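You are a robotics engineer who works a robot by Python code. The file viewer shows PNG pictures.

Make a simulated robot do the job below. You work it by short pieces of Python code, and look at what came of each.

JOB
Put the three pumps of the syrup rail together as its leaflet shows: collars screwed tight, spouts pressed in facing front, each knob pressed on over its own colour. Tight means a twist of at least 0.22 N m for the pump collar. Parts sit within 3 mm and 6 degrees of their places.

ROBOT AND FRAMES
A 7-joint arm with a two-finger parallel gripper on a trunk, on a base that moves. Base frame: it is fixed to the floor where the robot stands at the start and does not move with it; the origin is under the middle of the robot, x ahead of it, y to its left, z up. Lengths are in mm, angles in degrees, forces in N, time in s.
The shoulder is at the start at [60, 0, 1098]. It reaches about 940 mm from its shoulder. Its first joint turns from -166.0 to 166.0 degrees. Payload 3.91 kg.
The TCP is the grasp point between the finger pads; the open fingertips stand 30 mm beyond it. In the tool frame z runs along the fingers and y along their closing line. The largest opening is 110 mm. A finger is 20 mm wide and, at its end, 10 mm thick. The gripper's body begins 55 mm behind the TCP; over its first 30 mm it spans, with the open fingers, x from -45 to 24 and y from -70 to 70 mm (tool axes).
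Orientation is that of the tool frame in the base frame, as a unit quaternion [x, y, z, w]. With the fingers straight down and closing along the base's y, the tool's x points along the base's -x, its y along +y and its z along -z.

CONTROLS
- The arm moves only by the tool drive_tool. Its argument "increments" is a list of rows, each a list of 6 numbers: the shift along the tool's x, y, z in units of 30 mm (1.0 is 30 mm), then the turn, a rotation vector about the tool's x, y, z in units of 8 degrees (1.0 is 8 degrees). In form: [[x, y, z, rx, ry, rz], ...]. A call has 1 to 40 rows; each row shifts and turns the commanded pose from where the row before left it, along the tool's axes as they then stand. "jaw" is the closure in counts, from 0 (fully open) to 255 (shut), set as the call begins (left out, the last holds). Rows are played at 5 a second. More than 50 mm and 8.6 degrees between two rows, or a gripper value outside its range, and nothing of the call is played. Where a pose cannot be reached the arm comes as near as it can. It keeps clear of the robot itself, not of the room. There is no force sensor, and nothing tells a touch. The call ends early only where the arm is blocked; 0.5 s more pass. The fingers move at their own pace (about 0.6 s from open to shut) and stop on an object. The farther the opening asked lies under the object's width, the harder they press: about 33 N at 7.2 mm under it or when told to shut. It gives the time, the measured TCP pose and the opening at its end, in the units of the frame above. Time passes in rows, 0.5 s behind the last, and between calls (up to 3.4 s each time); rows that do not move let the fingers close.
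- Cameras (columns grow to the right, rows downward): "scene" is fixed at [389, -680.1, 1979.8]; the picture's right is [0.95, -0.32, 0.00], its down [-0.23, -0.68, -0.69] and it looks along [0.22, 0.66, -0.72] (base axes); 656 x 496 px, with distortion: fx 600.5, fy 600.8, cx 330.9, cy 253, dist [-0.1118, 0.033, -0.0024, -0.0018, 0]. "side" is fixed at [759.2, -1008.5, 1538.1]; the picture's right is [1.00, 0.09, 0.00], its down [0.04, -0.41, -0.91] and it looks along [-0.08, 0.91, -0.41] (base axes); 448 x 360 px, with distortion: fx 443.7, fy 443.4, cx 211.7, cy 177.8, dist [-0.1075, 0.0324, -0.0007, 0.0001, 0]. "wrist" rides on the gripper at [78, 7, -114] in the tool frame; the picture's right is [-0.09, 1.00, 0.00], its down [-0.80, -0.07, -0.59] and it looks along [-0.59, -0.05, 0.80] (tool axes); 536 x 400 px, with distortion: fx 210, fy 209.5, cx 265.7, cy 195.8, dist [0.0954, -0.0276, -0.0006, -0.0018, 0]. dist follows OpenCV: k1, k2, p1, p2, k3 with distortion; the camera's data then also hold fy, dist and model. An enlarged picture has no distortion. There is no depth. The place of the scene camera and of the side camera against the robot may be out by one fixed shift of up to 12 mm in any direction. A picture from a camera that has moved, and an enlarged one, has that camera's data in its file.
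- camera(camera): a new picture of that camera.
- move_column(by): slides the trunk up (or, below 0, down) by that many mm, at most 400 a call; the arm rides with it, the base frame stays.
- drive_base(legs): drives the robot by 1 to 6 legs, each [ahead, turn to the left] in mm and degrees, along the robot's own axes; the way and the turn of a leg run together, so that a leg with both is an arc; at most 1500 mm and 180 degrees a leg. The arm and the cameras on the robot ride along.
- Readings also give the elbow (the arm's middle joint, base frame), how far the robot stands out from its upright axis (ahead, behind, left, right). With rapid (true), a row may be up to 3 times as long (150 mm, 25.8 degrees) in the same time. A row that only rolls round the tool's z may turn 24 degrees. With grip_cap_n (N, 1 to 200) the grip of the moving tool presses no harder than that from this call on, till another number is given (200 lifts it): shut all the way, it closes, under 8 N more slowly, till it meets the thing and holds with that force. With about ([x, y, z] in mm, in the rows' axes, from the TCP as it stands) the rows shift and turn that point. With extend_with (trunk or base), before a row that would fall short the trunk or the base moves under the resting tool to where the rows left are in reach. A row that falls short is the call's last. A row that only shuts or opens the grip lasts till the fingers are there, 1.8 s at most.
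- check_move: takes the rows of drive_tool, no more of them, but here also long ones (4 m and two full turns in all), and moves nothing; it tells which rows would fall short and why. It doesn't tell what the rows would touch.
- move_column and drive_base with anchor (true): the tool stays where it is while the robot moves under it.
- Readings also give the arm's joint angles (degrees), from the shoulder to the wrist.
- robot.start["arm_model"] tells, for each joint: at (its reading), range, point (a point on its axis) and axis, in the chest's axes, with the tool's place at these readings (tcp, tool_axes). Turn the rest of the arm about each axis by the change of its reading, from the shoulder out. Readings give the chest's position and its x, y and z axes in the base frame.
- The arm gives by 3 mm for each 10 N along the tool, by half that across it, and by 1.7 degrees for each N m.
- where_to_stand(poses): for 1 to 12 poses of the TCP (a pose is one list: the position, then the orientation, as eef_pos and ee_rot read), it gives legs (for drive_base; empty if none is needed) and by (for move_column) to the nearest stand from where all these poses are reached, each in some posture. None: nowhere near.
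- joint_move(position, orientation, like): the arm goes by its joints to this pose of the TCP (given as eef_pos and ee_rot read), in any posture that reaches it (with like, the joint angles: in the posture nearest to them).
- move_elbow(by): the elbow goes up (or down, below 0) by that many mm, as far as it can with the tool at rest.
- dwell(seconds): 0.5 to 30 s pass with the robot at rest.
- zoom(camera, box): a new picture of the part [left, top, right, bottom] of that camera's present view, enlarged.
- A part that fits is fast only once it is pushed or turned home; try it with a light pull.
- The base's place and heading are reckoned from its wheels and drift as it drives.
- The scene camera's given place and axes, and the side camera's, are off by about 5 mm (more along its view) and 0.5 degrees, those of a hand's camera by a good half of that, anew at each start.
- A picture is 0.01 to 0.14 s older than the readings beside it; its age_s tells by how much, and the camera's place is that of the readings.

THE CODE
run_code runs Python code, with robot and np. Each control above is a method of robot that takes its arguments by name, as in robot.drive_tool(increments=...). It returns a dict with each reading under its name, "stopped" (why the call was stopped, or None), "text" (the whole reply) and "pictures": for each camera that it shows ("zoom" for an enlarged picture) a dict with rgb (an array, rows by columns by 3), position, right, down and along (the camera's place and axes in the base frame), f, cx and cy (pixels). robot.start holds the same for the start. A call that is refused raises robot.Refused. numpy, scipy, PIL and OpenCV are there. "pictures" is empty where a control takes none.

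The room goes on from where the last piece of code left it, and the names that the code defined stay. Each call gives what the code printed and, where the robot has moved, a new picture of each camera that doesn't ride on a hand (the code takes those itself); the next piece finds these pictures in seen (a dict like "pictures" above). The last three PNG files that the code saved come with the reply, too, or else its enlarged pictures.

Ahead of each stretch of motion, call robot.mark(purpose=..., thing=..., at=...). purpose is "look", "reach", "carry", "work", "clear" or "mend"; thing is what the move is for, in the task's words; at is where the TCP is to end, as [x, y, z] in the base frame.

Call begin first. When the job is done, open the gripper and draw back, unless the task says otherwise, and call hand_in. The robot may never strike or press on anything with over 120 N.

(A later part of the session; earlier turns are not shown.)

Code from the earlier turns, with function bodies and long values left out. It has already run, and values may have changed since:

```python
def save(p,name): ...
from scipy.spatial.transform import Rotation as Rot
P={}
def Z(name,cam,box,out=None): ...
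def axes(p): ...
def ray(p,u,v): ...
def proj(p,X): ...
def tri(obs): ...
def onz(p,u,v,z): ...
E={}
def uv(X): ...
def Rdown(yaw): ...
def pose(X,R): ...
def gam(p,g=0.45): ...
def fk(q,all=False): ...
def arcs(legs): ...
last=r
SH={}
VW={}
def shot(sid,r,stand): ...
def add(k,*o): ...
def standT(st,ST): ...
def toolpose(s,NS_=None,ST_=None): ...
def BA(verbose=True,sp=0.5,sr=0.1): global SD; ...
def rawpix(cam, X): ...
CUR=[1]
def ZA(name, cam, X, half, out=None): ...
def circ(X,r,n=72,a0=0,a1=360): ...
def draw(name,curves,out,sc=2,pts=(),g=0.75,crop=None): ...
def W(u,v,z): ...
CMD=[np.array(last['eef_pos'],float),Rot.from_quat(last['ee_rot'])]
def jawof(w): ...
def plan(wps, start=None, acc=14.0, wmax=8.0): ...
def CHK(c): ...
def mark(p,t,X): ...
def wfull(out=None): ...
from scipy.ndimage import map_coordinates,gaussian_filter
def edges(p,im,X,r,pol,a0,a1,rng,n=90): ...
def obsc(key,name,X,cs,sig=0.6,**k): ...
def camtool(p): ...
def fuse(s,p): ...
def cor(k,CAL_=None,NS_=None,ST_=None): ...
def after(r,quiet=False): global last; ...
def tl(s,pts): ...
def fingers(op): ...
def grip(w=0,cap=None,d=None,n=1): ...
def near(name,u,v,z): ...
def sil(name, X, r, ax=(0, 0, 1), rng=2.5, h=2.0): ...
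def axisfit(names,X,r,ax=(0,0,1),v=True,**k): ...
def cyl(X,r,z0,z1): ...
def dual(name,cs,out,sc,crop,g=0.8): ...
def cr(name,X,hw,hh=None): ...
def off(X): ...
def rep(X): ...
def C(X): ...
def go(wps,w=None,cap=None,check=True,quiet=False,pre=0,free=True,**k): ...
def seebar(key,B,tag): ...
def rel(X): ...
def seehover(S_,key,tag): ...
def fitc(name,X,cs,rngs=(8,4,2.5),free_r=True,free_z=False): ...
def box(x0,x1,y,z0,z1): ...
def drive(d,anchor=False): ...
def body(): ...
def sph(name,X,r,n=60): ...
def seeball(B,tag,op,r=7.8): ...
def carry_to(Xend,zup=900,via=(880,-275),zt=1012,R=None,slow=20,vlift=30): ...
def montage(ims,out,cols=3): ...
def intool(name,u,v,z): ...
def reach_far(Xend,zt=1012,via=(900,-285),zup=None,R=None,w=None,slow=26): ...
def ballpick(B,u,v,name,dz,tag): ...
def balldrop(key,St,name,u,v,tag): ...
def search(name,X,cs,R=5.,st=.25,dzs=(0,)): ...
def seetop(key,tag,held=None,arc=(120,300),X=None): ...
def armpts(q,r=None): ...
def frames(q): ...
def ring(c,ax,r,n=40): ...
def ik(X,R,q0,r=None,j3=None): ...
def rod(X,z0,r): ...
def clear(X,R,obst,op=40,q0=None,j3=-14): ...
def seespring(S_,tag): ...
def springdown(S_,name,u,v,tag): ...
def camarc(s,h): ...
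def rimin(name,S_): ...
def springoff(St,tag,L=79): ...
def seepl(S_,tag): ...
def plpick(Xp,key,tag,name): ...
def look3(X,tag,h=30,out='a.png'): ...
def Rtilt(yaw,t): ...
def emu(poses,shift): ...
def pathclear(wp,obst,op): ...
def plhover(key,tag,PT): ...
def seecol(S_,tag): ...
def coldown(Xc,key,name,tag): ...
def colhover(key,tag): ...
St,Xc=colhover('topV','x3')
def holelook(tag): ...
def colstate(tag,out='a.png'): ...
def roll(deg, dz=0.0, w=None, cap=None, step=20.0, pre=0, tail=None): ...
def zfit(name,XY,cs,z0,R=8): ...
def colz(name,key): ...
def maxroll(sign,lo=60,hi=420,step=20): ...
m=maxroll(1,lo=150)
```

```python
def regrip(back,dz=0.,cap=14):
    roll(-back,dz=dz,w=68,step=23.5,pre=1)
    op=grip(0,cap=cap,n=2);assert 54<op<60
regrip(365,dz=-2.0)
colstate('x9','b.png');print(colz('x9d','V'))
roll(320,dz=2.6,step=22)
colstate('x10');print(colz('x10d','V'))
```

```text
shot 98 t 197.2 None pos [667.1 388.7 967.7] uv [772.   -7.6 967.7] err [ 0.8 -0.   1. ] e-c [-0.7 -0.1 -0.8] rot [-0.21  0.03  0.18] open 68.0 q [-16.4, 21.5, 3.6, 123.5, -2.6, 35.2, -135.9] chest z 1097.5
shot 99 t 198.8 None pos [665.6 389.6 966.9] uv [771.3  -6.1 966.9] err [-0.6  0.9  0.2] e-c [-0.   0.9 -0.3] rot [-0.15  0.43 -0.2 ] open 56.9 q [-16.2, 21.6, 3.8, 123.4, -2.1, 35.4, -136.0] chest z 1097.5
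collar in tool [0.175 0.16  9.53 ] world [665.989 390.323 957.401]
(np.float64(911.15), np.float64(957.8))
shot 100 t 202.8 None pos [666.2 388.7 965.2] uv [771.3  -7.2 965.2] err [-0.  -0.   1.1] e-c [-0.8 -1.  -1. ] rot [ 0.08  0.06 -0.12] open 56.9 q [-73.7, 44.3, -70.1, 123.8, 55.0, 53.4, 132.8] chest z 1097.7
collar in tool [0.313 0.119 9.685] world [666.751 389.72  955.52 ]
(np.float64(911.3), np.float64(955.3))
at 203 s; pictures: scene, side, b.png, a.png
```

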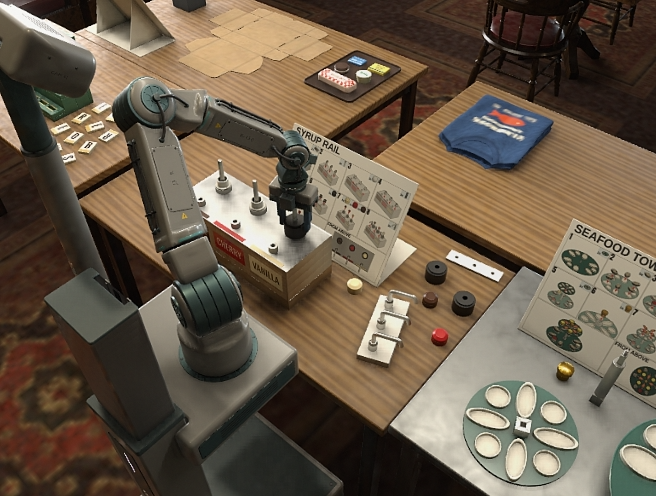

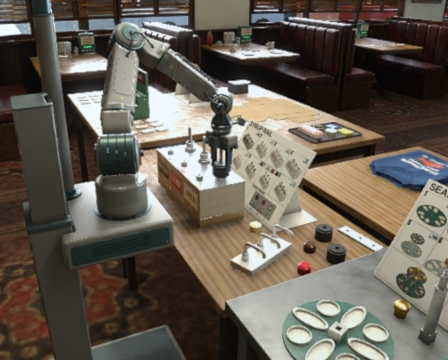

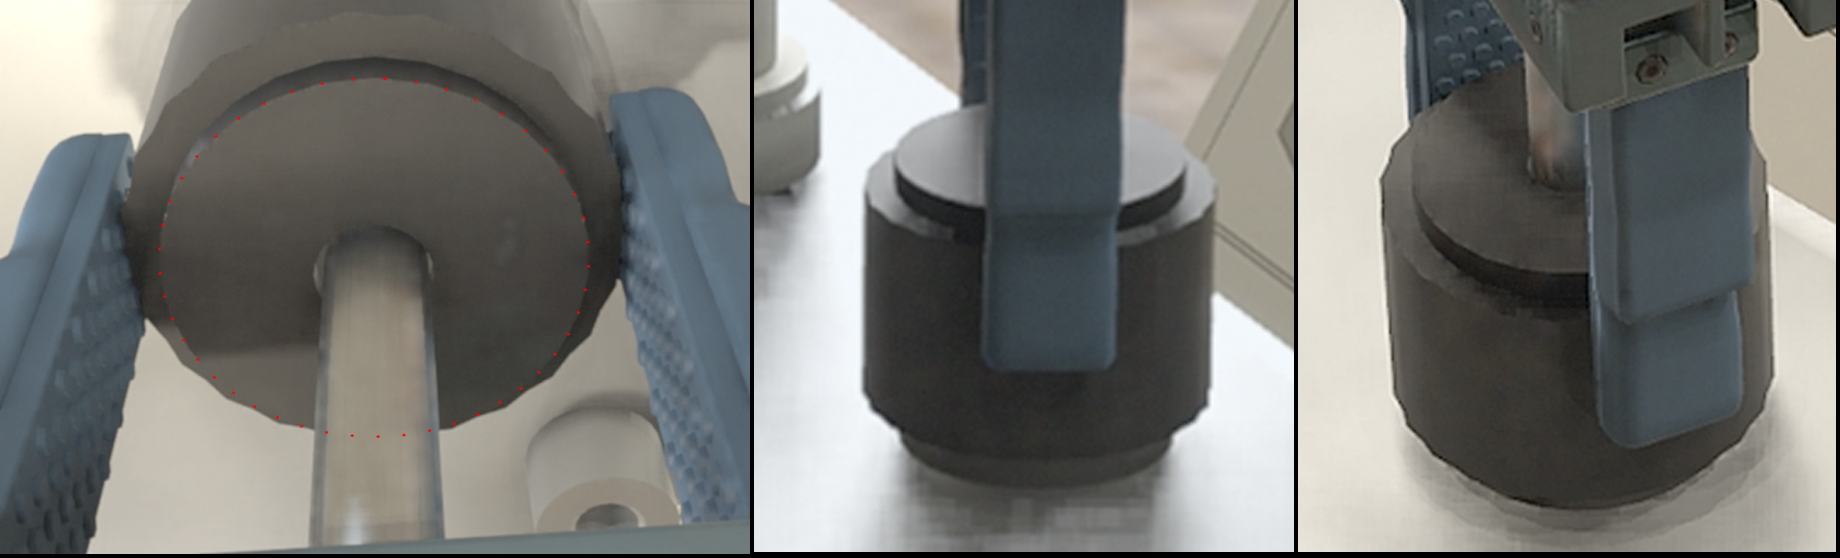

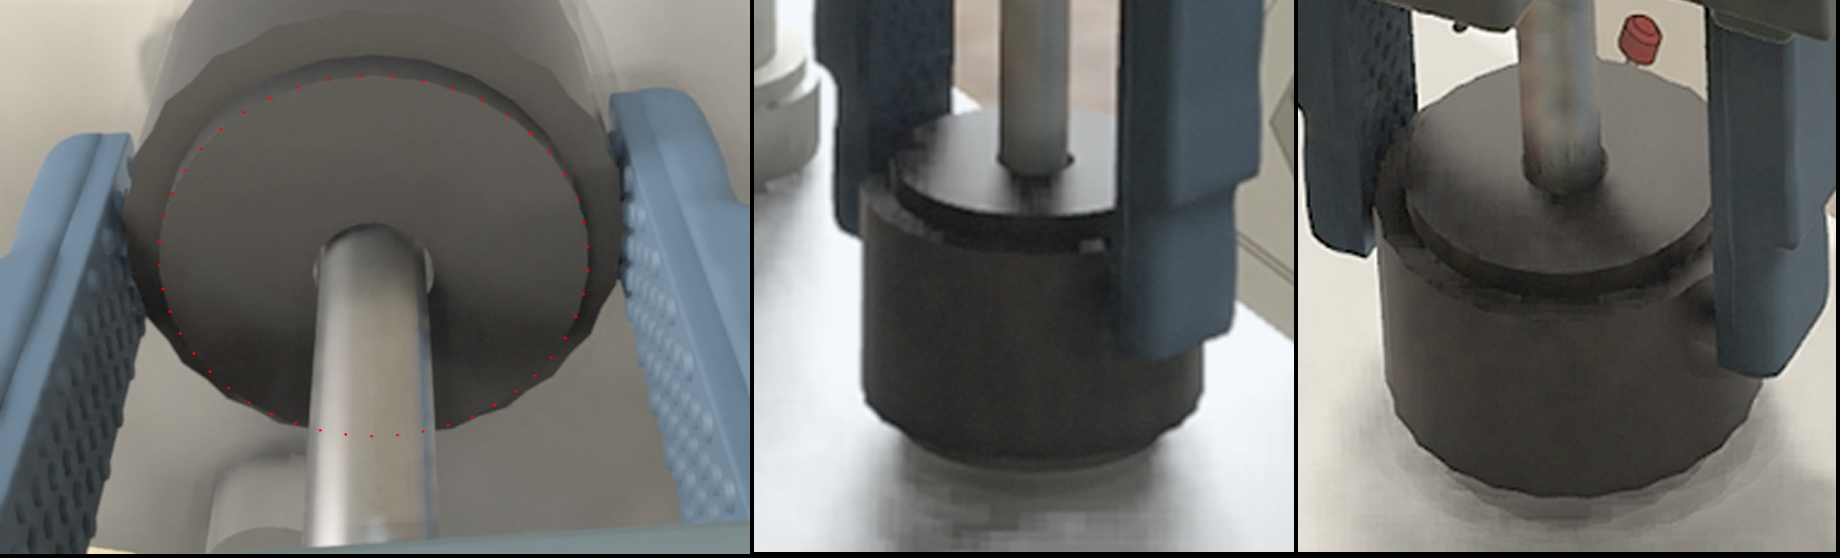

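```python
regrip(345,dz=-0.5,cap=9)
colstate('x11','b.png');print(colz('x11d','V'))
roll(320,dz=2.7,step=22)
colstate('x12');print(colz('x12d','V'))
```

```text
shot 101 t 207.7 None pos [665.6 389.3 964.4] uv [771.1  -6.4 964.4] err [-0.6  0.5 -0.2] e-c [-0.3 -1.5 -1. ] rot [-0.04  0.12 -0.06] open 68.1 q [-11.5, 22.0, 9.3, 123.7, -6.0, 34.7, -157.4] chest z 1097.4
shot 102 t 209.2 None pos [665.9 389.1 964.1] uv [771.2  -6.7 964.1] err [-0.3  0.3 -0.5] e-c [-0.2 -1.5 -0.9] rot [-0.07  0.11 -0.06] open 53.3 q [-11.5, 22.0, 9.3, 123.7, -6.1, 34.7, -157.3] chest z 1097.5
Traceback (most recent call last):
  File "code112", line 2, in <module>
    regrip(345,dz=-0.5,cap=9)
    ~~~~~~^^^^^^^^^^^^^^^^^^^
  File "code111", line 4, in regrip
    op=grip(0,cap=cap,n=2);assert 54<op<60
                                  ^^^^^^^^
AssertionError
at 209 s; pictures: scene, side
```

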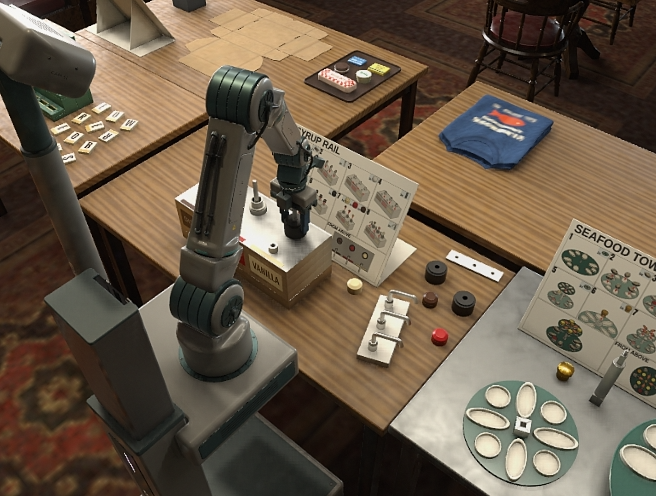

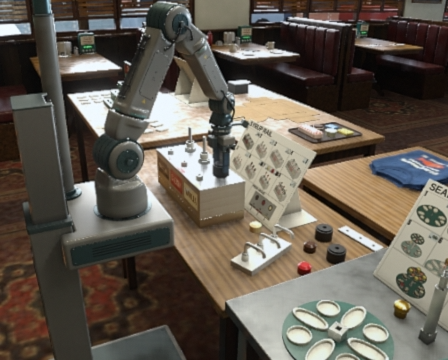

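```python
colstate('x11');print(colz('x11d','V'))
r=robot.camera(camera='wrist');print(r.keys(),r['text'])
```

```text
collar in tool [0.474 0.147 9.262] world [666.616 390.036 954.811]
(np.float64(911.3), np.float64(955.35))
dict_keys(['stopped', 'text', 'taken', 'pictures']) taken
at 209 s; pictures: a.png
```

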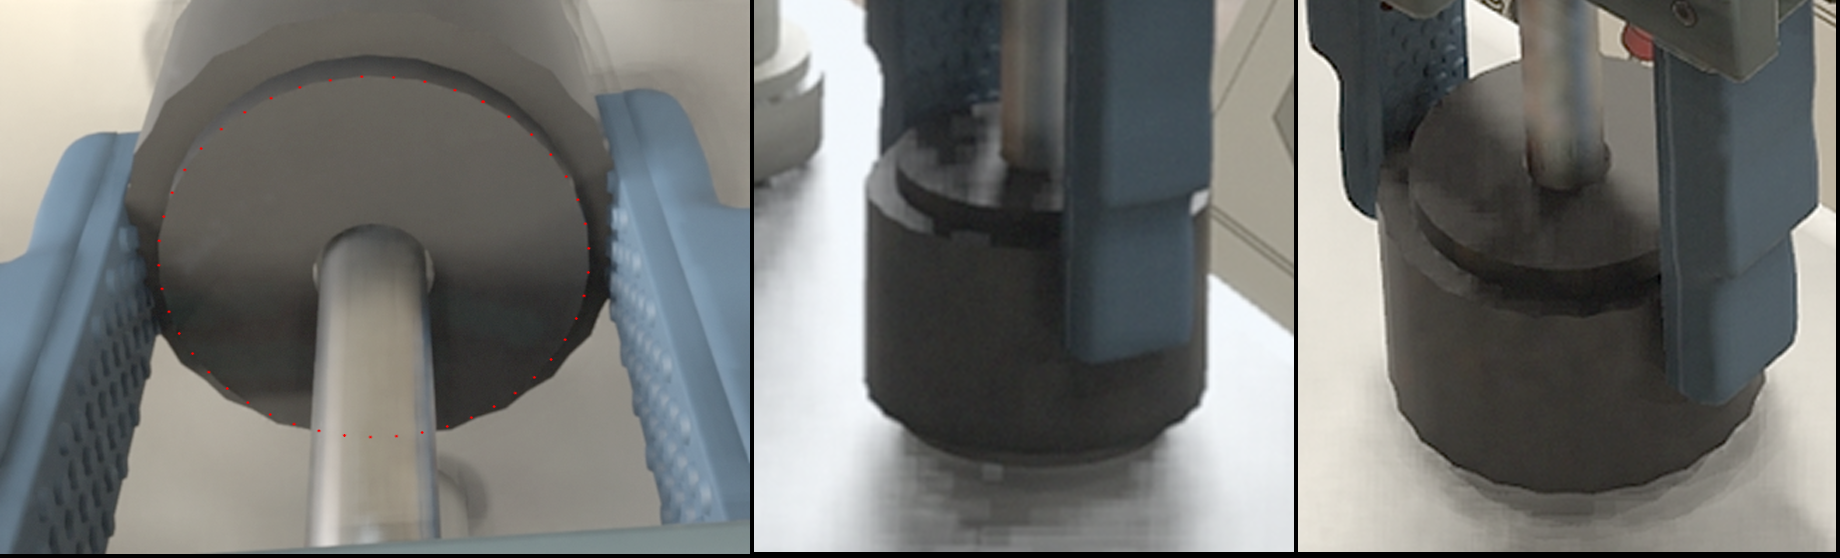

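```python
def regrip(back,dz=0.,cap=14):
    roll(-back,dz=dz,w=68,step=23.5,pre=1)
    op=grip(0,cap=cap,n=2);assert 52<op<60
roll(310,dz=2.6,step=22)
colstate('x12');print(colz('x12d','V'))
```

```text
shot 103 t 212.8 None pos [666.5 388.2 961.8] uv [771.3  -7.8 961.8] err [ 0.2 -0.6 -0.2] e-c [-2.5 -0.6  0.4] rot [ 0.23  0.19 -0.34] open 53.3 q [-70.0, 39.7, -63.9, 123.8, 50.1, 48.9, 102.0] chest z 1097.9
collar in tool [0.352 0.052 9.686] world [666.781 389.433 952.109]
(np.float64(911.0), np.float64(952.7))
at 213 s; pictures: scene, side, a.png
```

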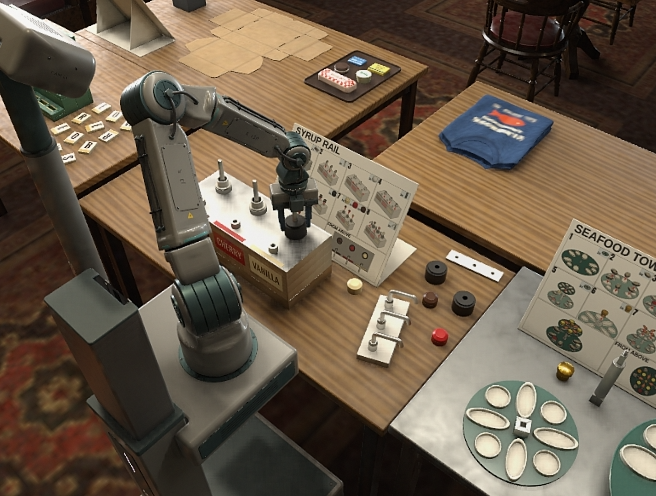

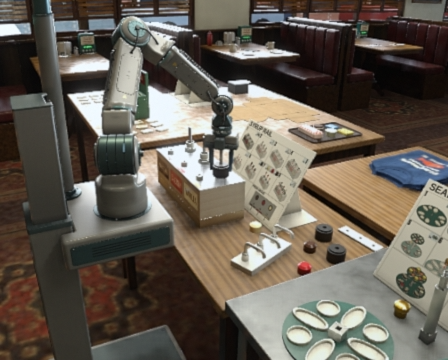

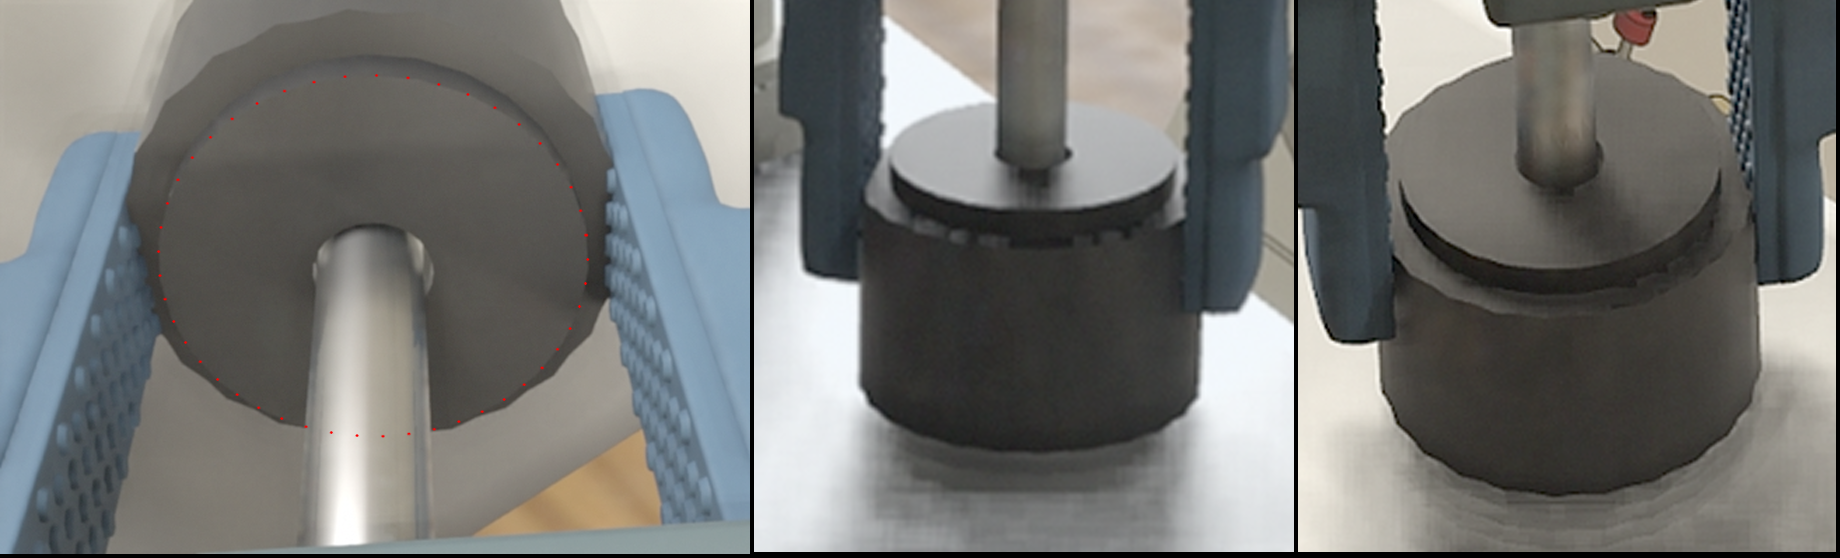

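```python
import inspect
mark('work','collar of the vanilla pump',rel(CMD[0]) if False else last['eef_pos'])
regrip(335,dz=0.,cap=10)
colstate('v7','b.png');print(colz('v7d','V'))
roll(180,dz=1.5)
colstate('v8');print(colz('v8d','V'))
```

```text
shot 104 t 216.9 None pos [665.5 390.5 961.4] uv [771.6  -5.3 961.4] err [-0.7  1.8 -0.6] e-c [0.3 0.8 1. ] rot [-0.1   0.24 -0.03] open 68.2 q [1.3, 24.1, 24.4, 123.6, -16.4, 35.6, -172.9] chest z 1098.2
shot 105 t 218.2 None pos [667.4 389.6 961.7] uv [772.8  -7.1 961.7] err [ 1.2  0.8 -0.4] e-c [-0.3  0.3 -0.5] rot [-0.08  0.42 -0.35] open 57.7 q [1.2, 24.1, 24.2, 123.6, -16.4, 35.6, -172.7] chest z 1099.7
collar in tool [-0.544  0.089  8.779] world [667.392 389.905 952.88 ]
(np.float64(910.8), np.float64(952.45))
shot 106 t 221.0 None pos [666.7 389.8 959.7] uv [772.2  -6.5 959.7] err [ 0.4  1.  -0.8] e-c [-1.1 -1.  -0.3] rot [ 0.15 -0.    0.43] open 56.5 q [-32.4, 23.0, -15.1, 123.8, 10.5, 34.2, -18.2] chest z 1099.8
collar in tool [-0.074  0.25   7.969] world [666.73  390.848 951.766]
(np.float64(910.25), np.float64(952.15))
at 221 s; pictures: scene, side, b.png, a.png
```

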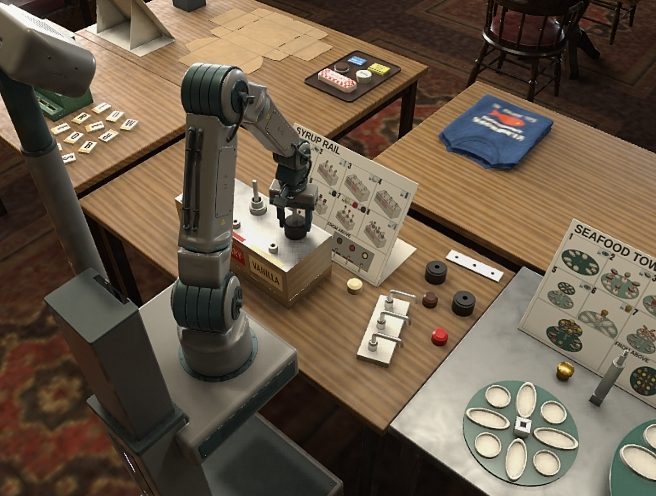

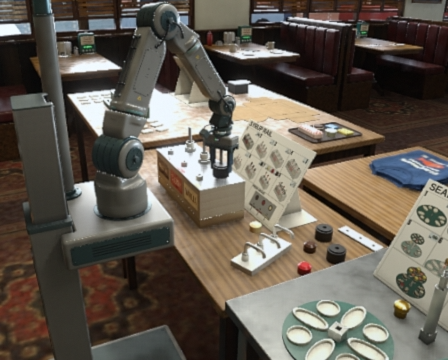

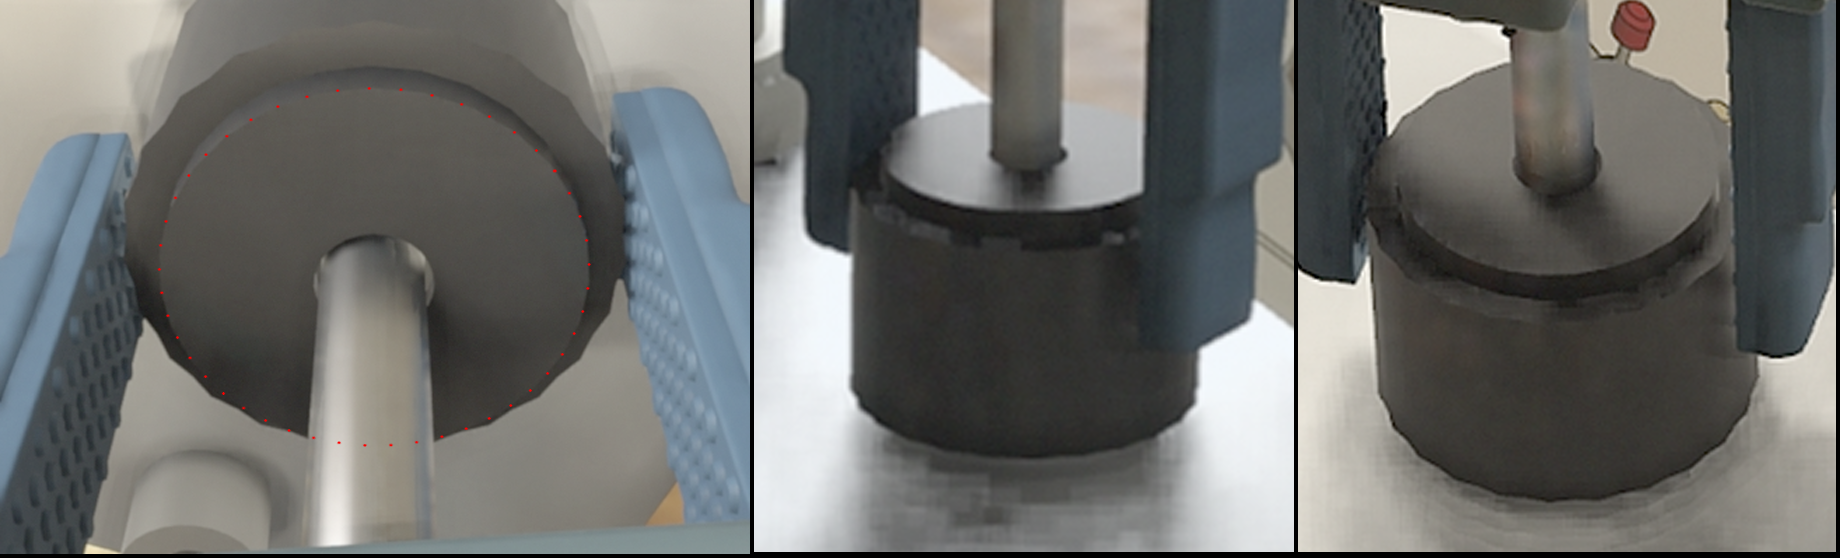

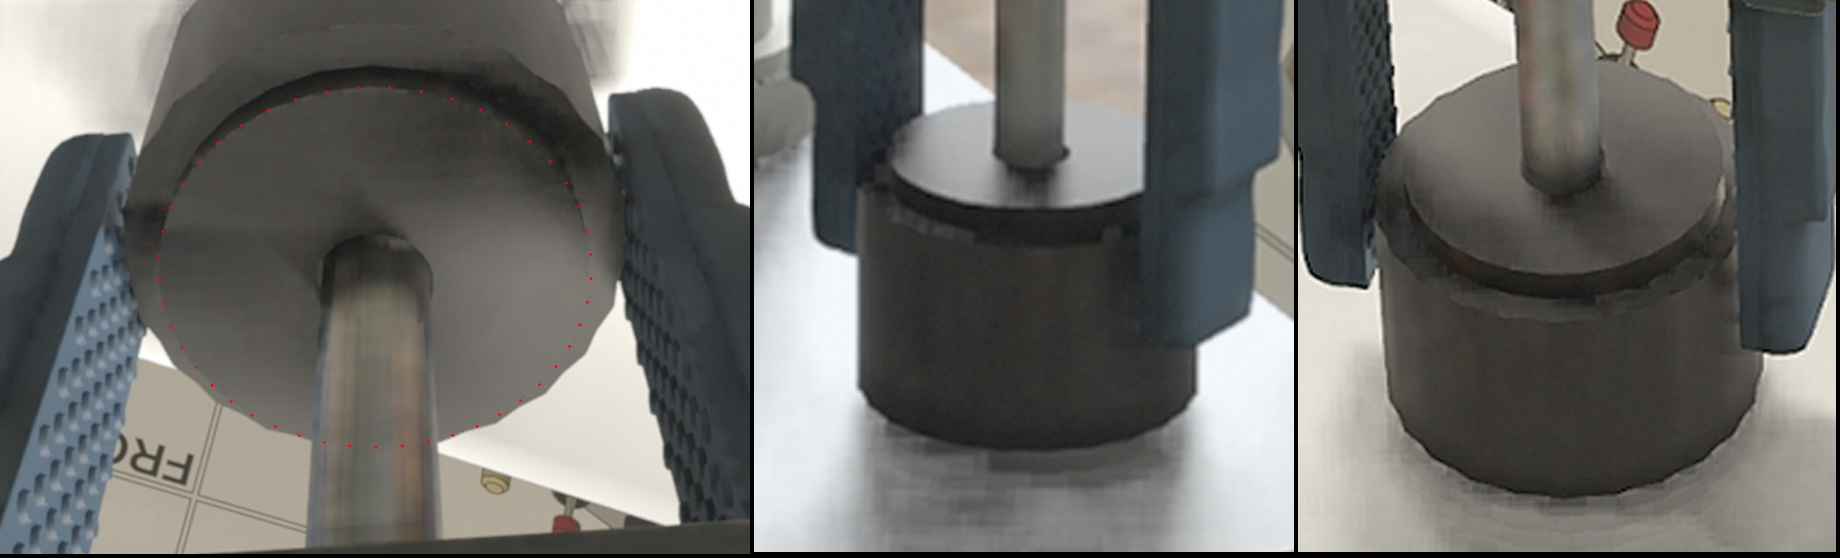

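```python
roll(24,dz=-0.5,w=0,cap=14,step=8,pre=2)
colstate('v9');print(colz('v9d','V'))
pA=robot.camera(camera='wrist')['pictures']['wrist']
print(pA.keys())
ZS_A=[robot.zoom(camera='wrist',box=b)['pictures']['zoom'] for b in ([0,0,180,140],[356,0,536,140],[178,0,358,140],[0,130,180,270],[356,130,536,270])]
from PIL import Image
Image.fromarray(pA['rgb']).resize((1072,800)).save('b.png')
```

```text
shot 107 t 222.7 None pos [666. 389. 960.] uv [771.3  -6.8 960. ] err [-0.2  0.3 -1. ] e-c [-0.6 -0.1 -0.4] rot [-0.06 -0.06 -0.09] open 55.9 q [-37.4, 23.6, -20.7, 123.9, 14.3, 34.8, 2.9] chest z 1099.8
collar in tool [-0.743  0.066  8.31 ] world [666.858 390.351 951.691]
(np.float64(910.3), np.float64(952.2))
dict_keys(['position', 'right', 'down', 'along', 'f', 'cx', 'cy', 'fy', 'dist', 'model', 'age_s', 'rgb'])
at 223 s; pictures: scene, side, a.png, b.png
```

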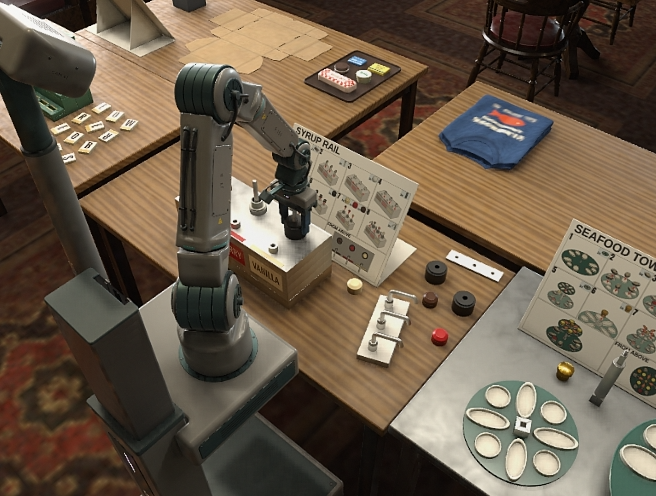

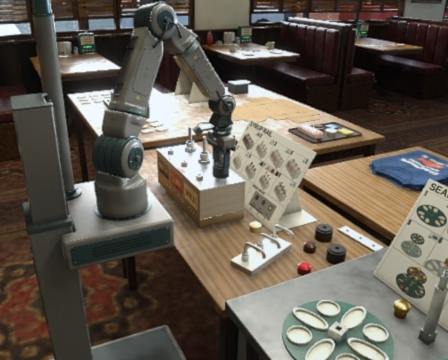

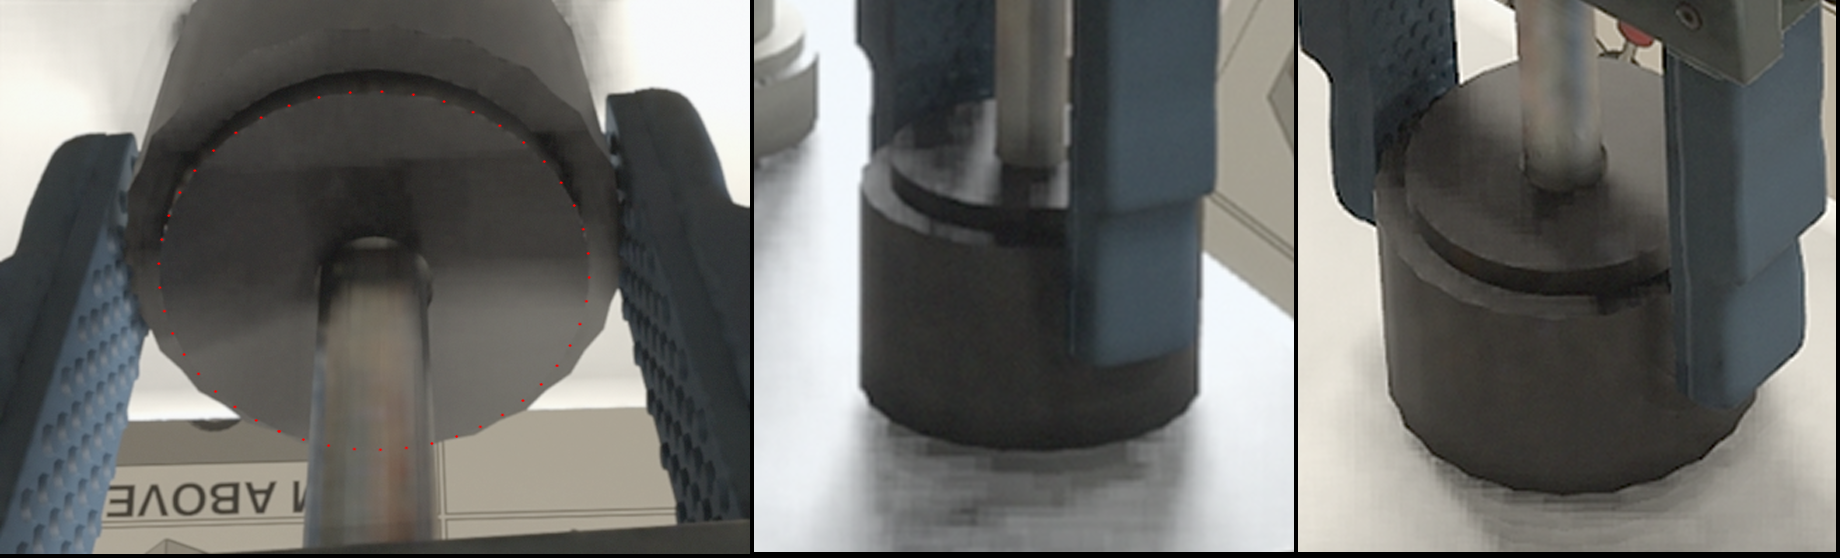

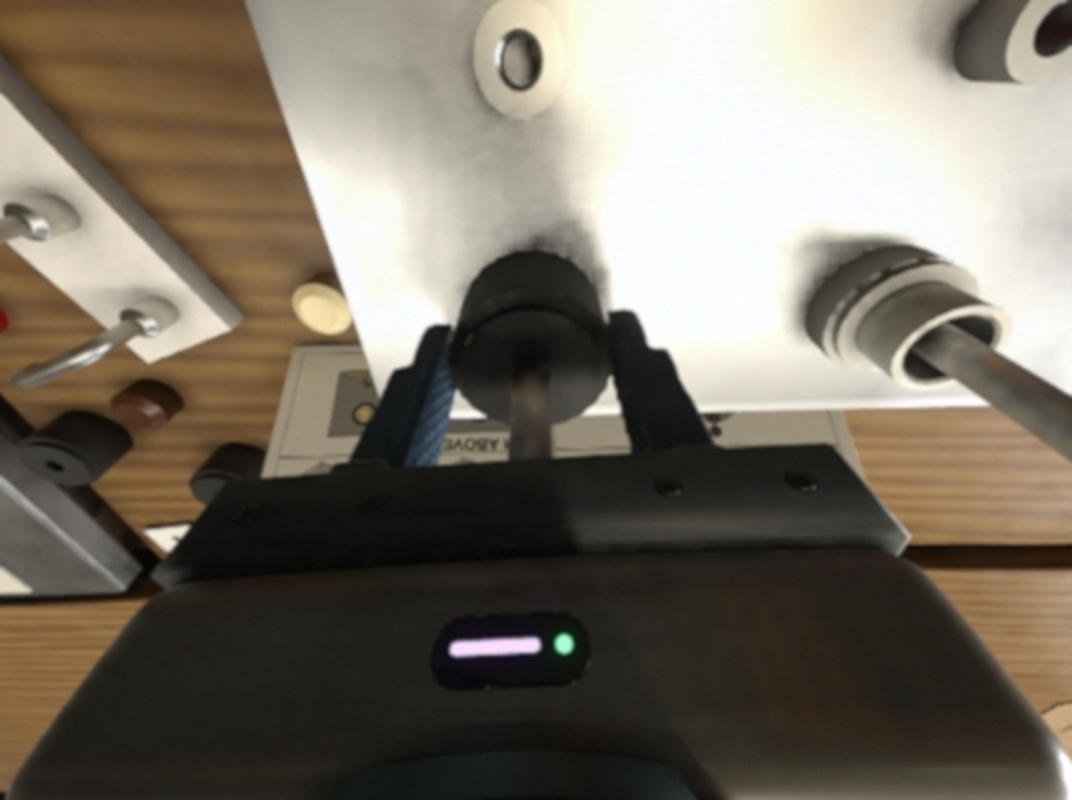

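```python
import cv2
def unwrap(name,Xc,M,z,rr,th):
    # Xc centre of top, M axes (cols), z below top
    R_,T_=np.meshgrid(rr,np.radians(th),indexing='ij')
    pts=Xc+(R_*np.cos(T_))[...,None]*M[:,0]+(R_*np.sin(T_))[...,None]*M[:,1]+np.array([0,0,-z])
    p=proj(cor(name),pts.reshape(-1,3)).reshape(*R_.shape,2).astype(np.float32)
    return cv2.remap(P[name]['rgb'],p[...,0],p[...,1],cv2.INTER_CUBIC)
ims=[]
for n,s,Xc in(('v7w',105,[667.392,389.905,952.88]),('v8w',106,[666.73,390.848,951.766]),('v9w',107,[666.858,390.351,951.691])):
    T,M=toolpose(s)
    u=unwrap(n,np.array(Xc),M,0,np.arange(20,33,.08),np.arange(-180,180,.2))
    ims.append((255*(u/255.)**.55).astype(np.uint8))
Image.fromarray(np.vstack(ims)).save('a.png')
```

```text
at 223 s; pictures: a.png
```

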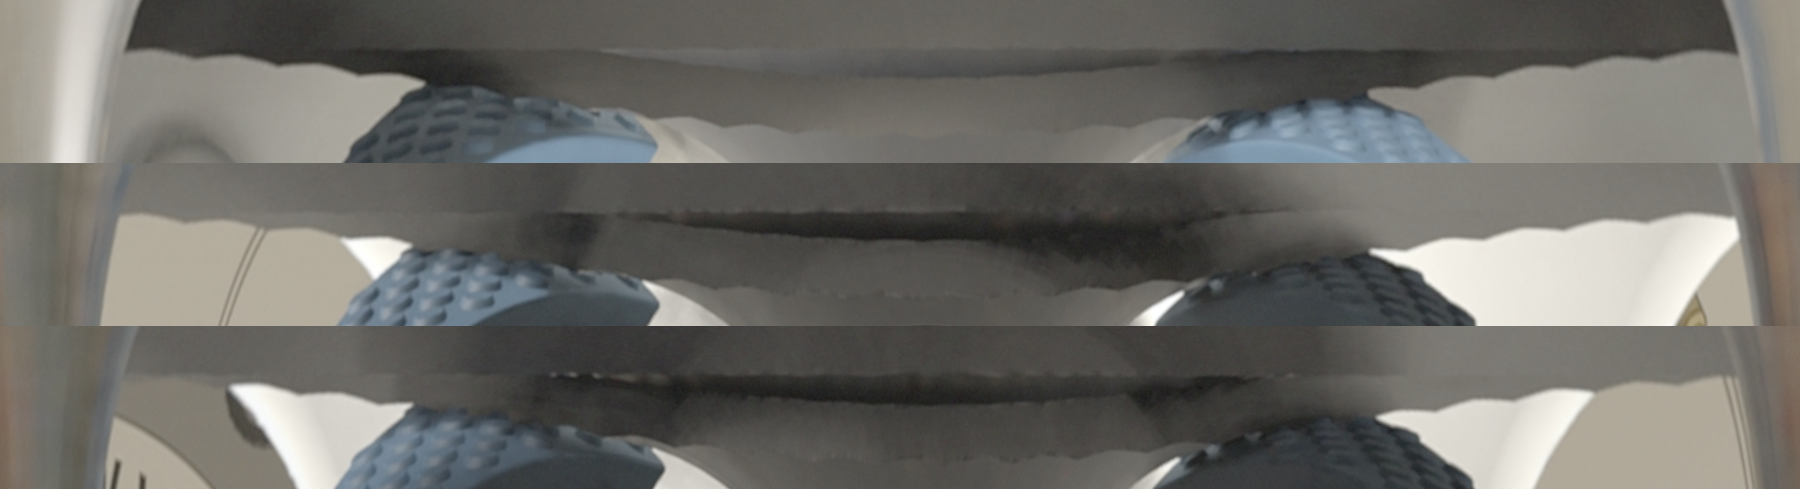

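```python
print([k for k in P if k[0]=='v'])
def resamp(name,X,half,n=500,ref=None):
    # resample picture on a plane through X facing the camera of ref
    p=cor(name);q=cor(ref or name);d=np.array(X)-q['position'];d/=np.linalg.norm(d);r=np.cross(d,[0,0,1.]);r/=np.linalg.norm(r);dn=np.cross(d,r)
    g=np.linspace(-half,half,n);pts=np.array(X)+g[None,:,None]*r+g[:,None,None]*dn
    uvp=proj(p,pts.reshape(-1,3)).reshape(n,n,2).astype(np.float32)
    return cv2.remap(P[name]['rgb'],uvp[...,0],uvp[...,1],cv2.INTER_CUBIC)
X0=np.array([666.5,391.3,932.])
rows=[]
for c in 'sd':
    ks=[k for k in ('v5','v6','v7','v8','v9') if k+c in P][-4:]
    rows.append(np.hstack([(255*(resamp(k+c,X0,42,470)/255.)**.6).astype(np.uint8) for k in ks]));print(ks)
im=np.vstack(rows)
for y in range(10,940,47): im[y,::6]=[255,0,0]
Image.fromarray(im).save('a.png')
```

```text
['vCside', 'vCscene', 'vRside', 'vRscene', 'vVside', 'vVscene', 'v1', 'v2', 'v7w', 'v7s', 'v7d', 'v8w', 'v8s', 'v8d', 'v9w', 'v9s', 'v9d']
['v7', 'v8', 'v9']
['v7', 'v8', 'v9']
at 223 s; pictures: a.png
```

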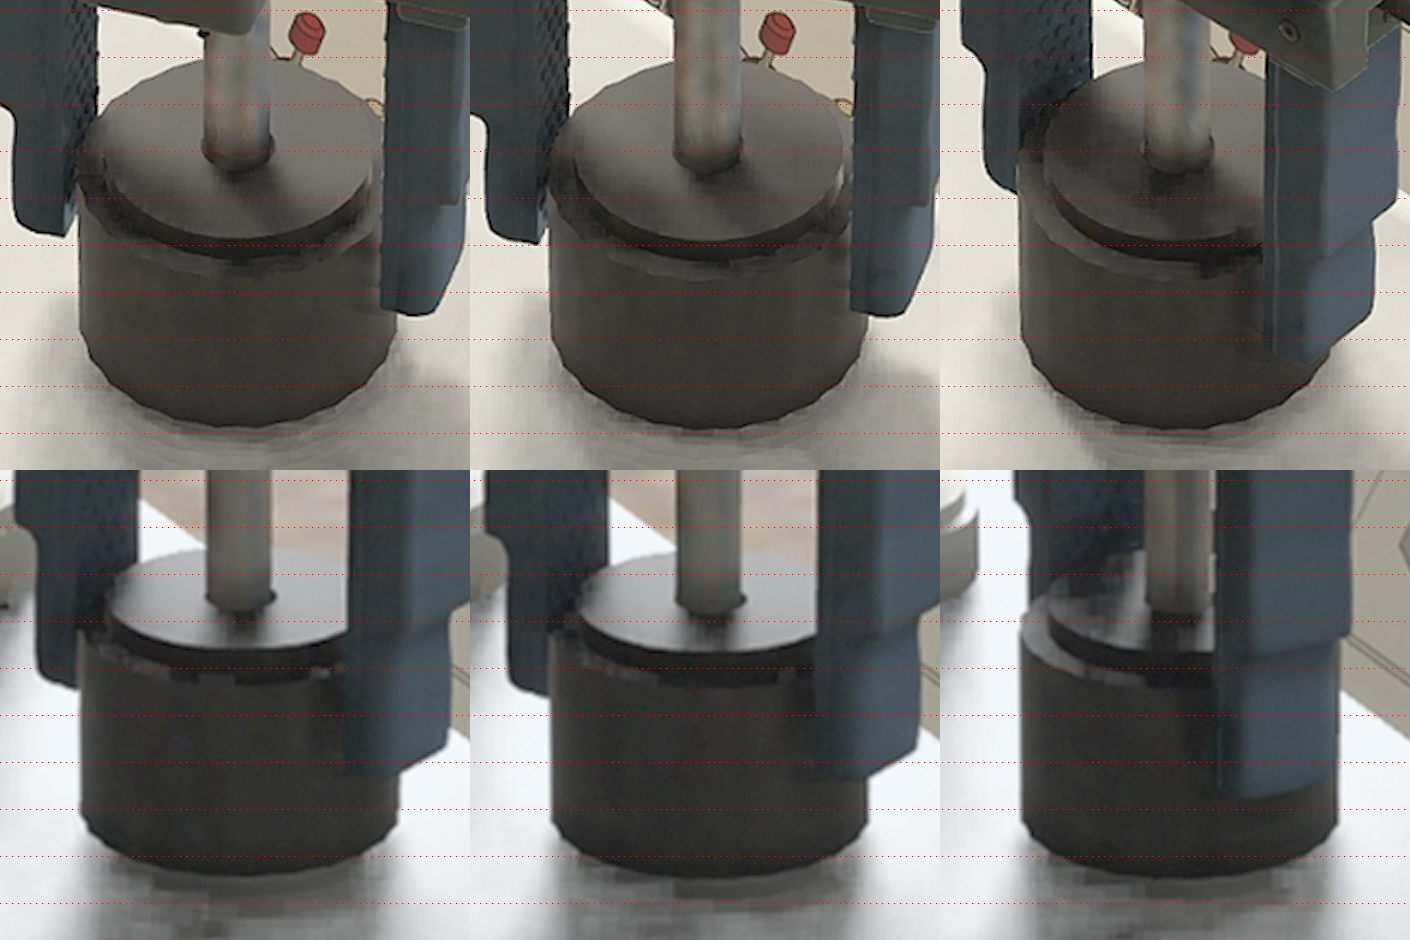

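```python
def edgeprof(name,XY,z,th,r0=28.7,span=2.5):
    rr=np.arange(r0-span,r0+span,.05);R_,T_=np.meshgrid(rr,np.radians(th),indexing='ij')
    pts=np.stack([XY[0]+R_*np.cos(T_),XY[1]+R_*np.sin(T_),np.full_like(R_,z)],-1)
    p=proj(cor(name),pts.reshape(-1,3)).reshape(*R_.shape,2).astype(np.float32)
    g=cv2.remap(P[name]['rgb'].astype(np.float32).mean(2),p[...,0],p[...,1],cv2.INTER_CUBIC)
    lo=g[:10].mean(0);hi=g[-10:].mean(0);f=np.clip((g-lo)/(hi-lo),0,1)
    return rr[-1]-f.sum(0)*.05
def flute(name,key,z=910.4,th=np.arange(205,300,.25)):
    e=edgeprof(name,E['sock'+key],z,th);t=np.radians(th)
    A=np.stack([np.ones_like(t),np.cos(t),np.sin(t),np.cos(24*t),np.sin(24*t)],1);c=np.linalg.lstsq(A,e,rcond=None)[0]
    return e,round(float(np.degrees(np.arctan2(c[4],c[3]))/24),2),round(float(np.hypot(c[3],c[4])),3),round(float(e.mean()),3)
for k in ('v7s','v8s','v9s'): print(k,flute(k,'V',th=np.arange(200,290,.25))[1:])
for k in ('v7d','v8d','v9d'): print(k,flute(k,'V',th=np.arange(230,320,.25))[1:])
for s in range(97,108): print(s,np.round(np.degrees((SH[s]['Re']*SH[s]['cmd'][1].inv()).as_rotvec()),2),np.round(np.degrees((SH[s]['Rc']*SH[s]['cmd'][1].inv()).as_rotvec()),2),SH[s]['op'])
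```

```text
v7s (-6.86, 0.276, 28.916)
v8s (-4.42, 0.194, 29.178)
v9s (-4.37, 0.137, 29.293)
v7d (7.3, 0.164, 27.871)
v8d (-4.25, 0.212, 29.068)
v9d (-4.88, 0.306, 29.049)
97 [ 0.34  0.24 -0.05] [0.33 0.49 0.07] 56.1
98 [-0.23 -0.02  0.22] [-0.18  0.08  0.14] 68.0
99 [-0.15  0.45 -0.23] [-0.16  0.4  -0.17] 56.9
100 [ 0.1   0.05 -0.15] [ 0.06  0.07 -0.09] 56.9
101 [-0.   -0.   -0.06] [-0.08  0.24 -0.06] 68.1
102 [-0.   -0.   -0.06] [-0.13  0.22 -0.05] 53.3
103 [ 0.26  0.23 -0.34] [ 0.19  0.15 -0.33] 53.3
104 [-0.11  0.2  -0.06] [-0.09  0.27 -0.  ] 68.2
105 [-0.07  0.36 -0.41] [-0.1   0.48 -0.29] 57.7
106 [0.1  0.06 0.35] [ 0.2  -0.06  0.52] 56.5
107 [-0.11 -0.03 -0.19] [-0.01 -0.09  0.01] 55.9
at 223 s; pictures: none, as the robot has not moved
```

```python
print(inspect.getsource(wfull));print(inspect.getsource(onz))
def wpic(name):
    P[name]=robot.camera(camera='wrist')['pictures']['wrist'];VW[name]=('wrist',CUR[0]);return name
def motion(a,b,show=None):
    # small motion of the tool between wrist pictures a and b, from the fixed surroundings
    ga,gb=[cv2.GaussianBlur(cv2.cvtColor(P[k]['rgb'],cv2.COLOR_RGB2GRAY),(0,0),.8) for k in(a,b)]
    m=np.full(ga.shape,255,np.uint8)
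    cv2.fillPoly(m,[np.array([(0,400),(0,365),(60,285),(100,228),(165,220),(190,150),(215,145),(225,110),(310,110),(345,150),(375,210),(430,210),(470,265),(536,350),(536,400)])],0)
    gbn=np.clip((gb.astype(float)-gb[m>0].mean())*ga[m>0].std()/gb[m>0].std()+ga[m>0].mean(),0,255).astype(np.uint8)
    f=cv2.goodFeaturesToTrack(ga,200,.01,7,mask=m,blockSize=5)
    g,st,er=cv2.calcOpticalFlowPyrLK(ga,gbn,f,None,winSize=(15,15),maxLevel=2,criteria=(3,50,.001))
    f,g=f[st[:,0]>0,0],g[st[:,0]>0,0];p=cor(a);X=[]
    for x in f:
        Y=onz(p,x,908.);Y=np.ravel(Y);u_,v_=uv(Y)[:2]
        if not(659<u_<829 and -81<v_<339): Y=np.ravel(onz(p,x,765.))
        X.append(Y)
    X=np.array(X);T,M=toolpose(VW[a][1])
    from scipy.optimize import least_squares
    def res(d):
        Xt=Rot.from_rotvec(np.radians(d[3:])).inv().apply((X-T)@M-d[:3]);return (proj(p,T+Xt@M.T)-proj(p,X)-(g-f)).ravel()
    s=least_squares(res,np.zeros(6),loss='cauchy',f_scale=.12)
    print('n',len(f),'med res',np.round(np.median(abs(s.fun)),3),'tool shift',np.round(s.x[:3],2),'turn',np.round(s.x[3:],3))
    return s.x
wpic('t0')
roll(2.5,w=0,cap=20,pre=2)
wpic('t1');motion('t0','t1')
wpic('t1b');motion('t1','t1b')
ZA('v10s','scene',X0,45);print(flute('v10s','V',th=np.arange(200,290,.25))[1:])
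```

```text
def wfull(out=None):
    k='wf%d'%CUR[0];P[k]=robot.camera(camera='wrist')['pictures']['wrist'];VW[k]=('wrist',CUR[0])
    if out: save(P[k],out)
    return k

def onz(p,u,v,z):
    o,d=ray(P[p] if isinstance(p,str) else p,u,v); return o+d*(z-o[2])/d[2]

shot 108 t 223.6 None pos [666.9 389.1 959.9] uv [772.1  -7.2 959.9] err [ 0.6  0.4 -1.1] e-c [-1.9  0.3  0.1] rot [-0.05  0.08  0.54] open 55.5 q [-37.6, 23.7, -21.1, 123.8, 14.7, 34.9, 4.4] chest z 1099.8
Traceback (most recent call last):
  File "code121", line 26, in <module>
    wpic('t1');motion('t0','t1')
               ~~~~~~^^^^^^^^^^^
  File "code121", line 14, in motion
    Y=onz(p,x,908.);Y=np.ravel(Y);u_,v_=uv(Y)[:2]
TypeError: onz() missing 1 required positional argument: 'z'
at 224 s; pictures: scene, side
```

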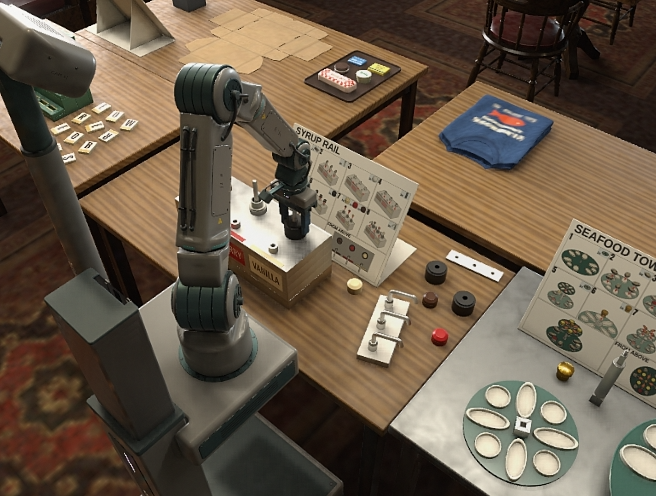

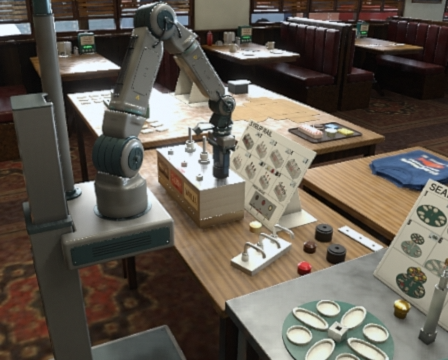

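```python
def motion(a,b,show=None):
    ga,gb=[cv2.GaussianBlur(cv2.cvtColor(P[k]['rgb'],cv2.COLOR_RGB2GRAY),(0,0),.8) for k in(a,b)]
    m=np.full(ga.shape,255,np.uint8)
    cv2.fillPoly(m,[np.array([(0,400),(0,365),(60,285),(100,228),(165,220),(185,140),(205,135),(225,110),(310,110),(355,140),(385,210),(430,210),(470,265),(536,350),(536,400)])],0)
    gbn=np.clip((gb.astype(float)-gb[m>0].mean())*ga[m>0].std()/gb[m>0].std()+ga[m>0].mean(),0,255).astype(np.uint8)
    f=cv2.goodFeaturesToTrack(ga,200,.01,7,mask=m,blockSize=5)
    g,st,er=cv2.calcOpticalFlowPyrLK(ga,gbn,f,None,winSize=(15,15),maxLevel=2,criteria=(3,50,.001))
    f,g=f[st[:,0]>0,0],g[st[:,0]>0,0];p=cor(a);X=[]
    for x in f:
        Y=onz(p,x[0],x[1],908.);u_,v_=uv(Y)[:2]
        if not(659<u_<829 and -81<v_<339): Y=onz(p,x[0],x[1],765.)
        X.append(Y)
    X=np.array(X);T,M=toolpose(VW[a][1]);ok=((X-p['position'])@p['along']>50)&(np.linalg.norm(X-T,axis=1)<1500);X,f,g=X[ok],f[ok],g[ok]
    from scipy.optimize import least_squares
    def res(d):
        Xt=Rot.from_rotvec(np.radians(d[3:])).inv().apply((X-T)@M-d[:3]);return (proj(p,T+Xt@M.T)-proj(p,X)-(g-f)).ravel()
    s=least_squares(res,np.zeros(6),loss='soft_l1',f_scale=.3);s=least_squares(res,s.x,loss='cauchy',f_scale=.12)
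    print('n',len(f),'med res',np.round(np.median(abs(s.fun)),3),'tool shift',np.round(s.x[:3],2),'turn',np.round(s.x[3:],3))
    return s.x
motion('t0','t1')
wpic('t1b');motion('t1','t1b')
ZA('v10s','scene',X0,45);print(flute('v10s','V',th=np.arange(200,290,.25))[1:])
```

```text
n 147 med res 0.233 tool shift [-0.16  0.31 -0.2 ] turn [0.033 0.035 1.303]
n 157 med res 0.14 tool shift [-0.04 -0.07 -0.05] turn [-0.004  0.031 -0.016]
(-4.47, 0.193, 29.317)
at 224 s; pictures: 1077_zoom.png
```

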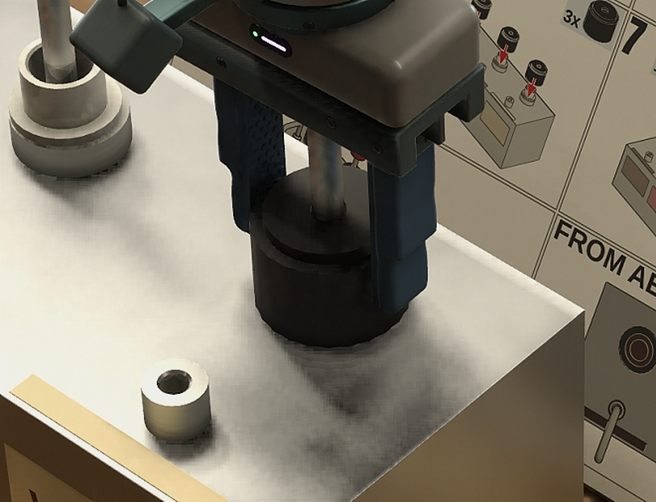

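```python
print(CMD[1].as_matrix(),E['col2'],E['col3'],E.get('col1'))
for s in range(88,98): print(s,np.round(SH[s]['X'],1),SH[s]['q'],SH[s]['op'],np.round(SH[s]['cmd'][0],1))
```

```text
[[-0.854 -0.52   0.   ]
 [-0.52   0.854  0.   ]
 [-0.     0.    -1.   ]] [1017.621  254.906  799.849] [1038.07   133.052  800.08 ] [662.495 211.47  800.252]
88 [ 666.2  390.4 1000.8] [-5.0, 18.4, 16.9, 122.1, -8.2, 40.6, 6.6] 34.0 [ 665.2  389.3 1000. ]
89 [658.  211.3 845.1] [4.9, 32.3, 2.0, 145.5, -17.3, 2.5, -76.5] 76.4 [660.5 210.7 844.8]
90 [661.6 210.3 808.4] [2.4, 39.6, -1.2, 143.8, -17.6, -3.4, -76.2] 76.4 [662.7 208.9 809. ]
91 [661.1 209.2 810.3] [2.7, 39.4, -1.2, 143.8, -17.8, -3.3, -76.3] 56.7 [663.1 207.9 809. ]
92 [ 664.6  391.5 1063.8] [18.0, 14.9, 43.2, 118.1, -12.8, 51.5, -150.2] 56.2 [ 665.5  390.4 1063.7]
93 [ 667.7  390.8 1027.6] [16.0, 18.8, 41.2, 120.5, -16.9, 46.2, -146.9] 56.2 [ 666.6  389.3 1025.7]
94 [665.8 389.7 974.4] [11.9, 24.7, 37.1, 123.3, -23.4, 38.8, -141.2] 56.2 [666.2 388.7 972.7]
95 [667.6 389.3 971.7] [11.6, 25.2, 36.7, 123.2, -24.0, 38.5, -140.8] 56.2 [666.2 388.7 965.7]
96 [667.1 389.7 970.7] [-18.5, 21.1, 1.3, 123.5, -0.8, 35.3, -12.2] 56.1 [666.2 388.7 965.7]
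97 [667.3 390.1 968.7] [-76.5, 51.5, -77.2, 123.4, 61.3, 61.2, 172.5] 56.1 [666.2 388.7 964.7]
at 224 s; pictures: none, as the robot has not moved
```

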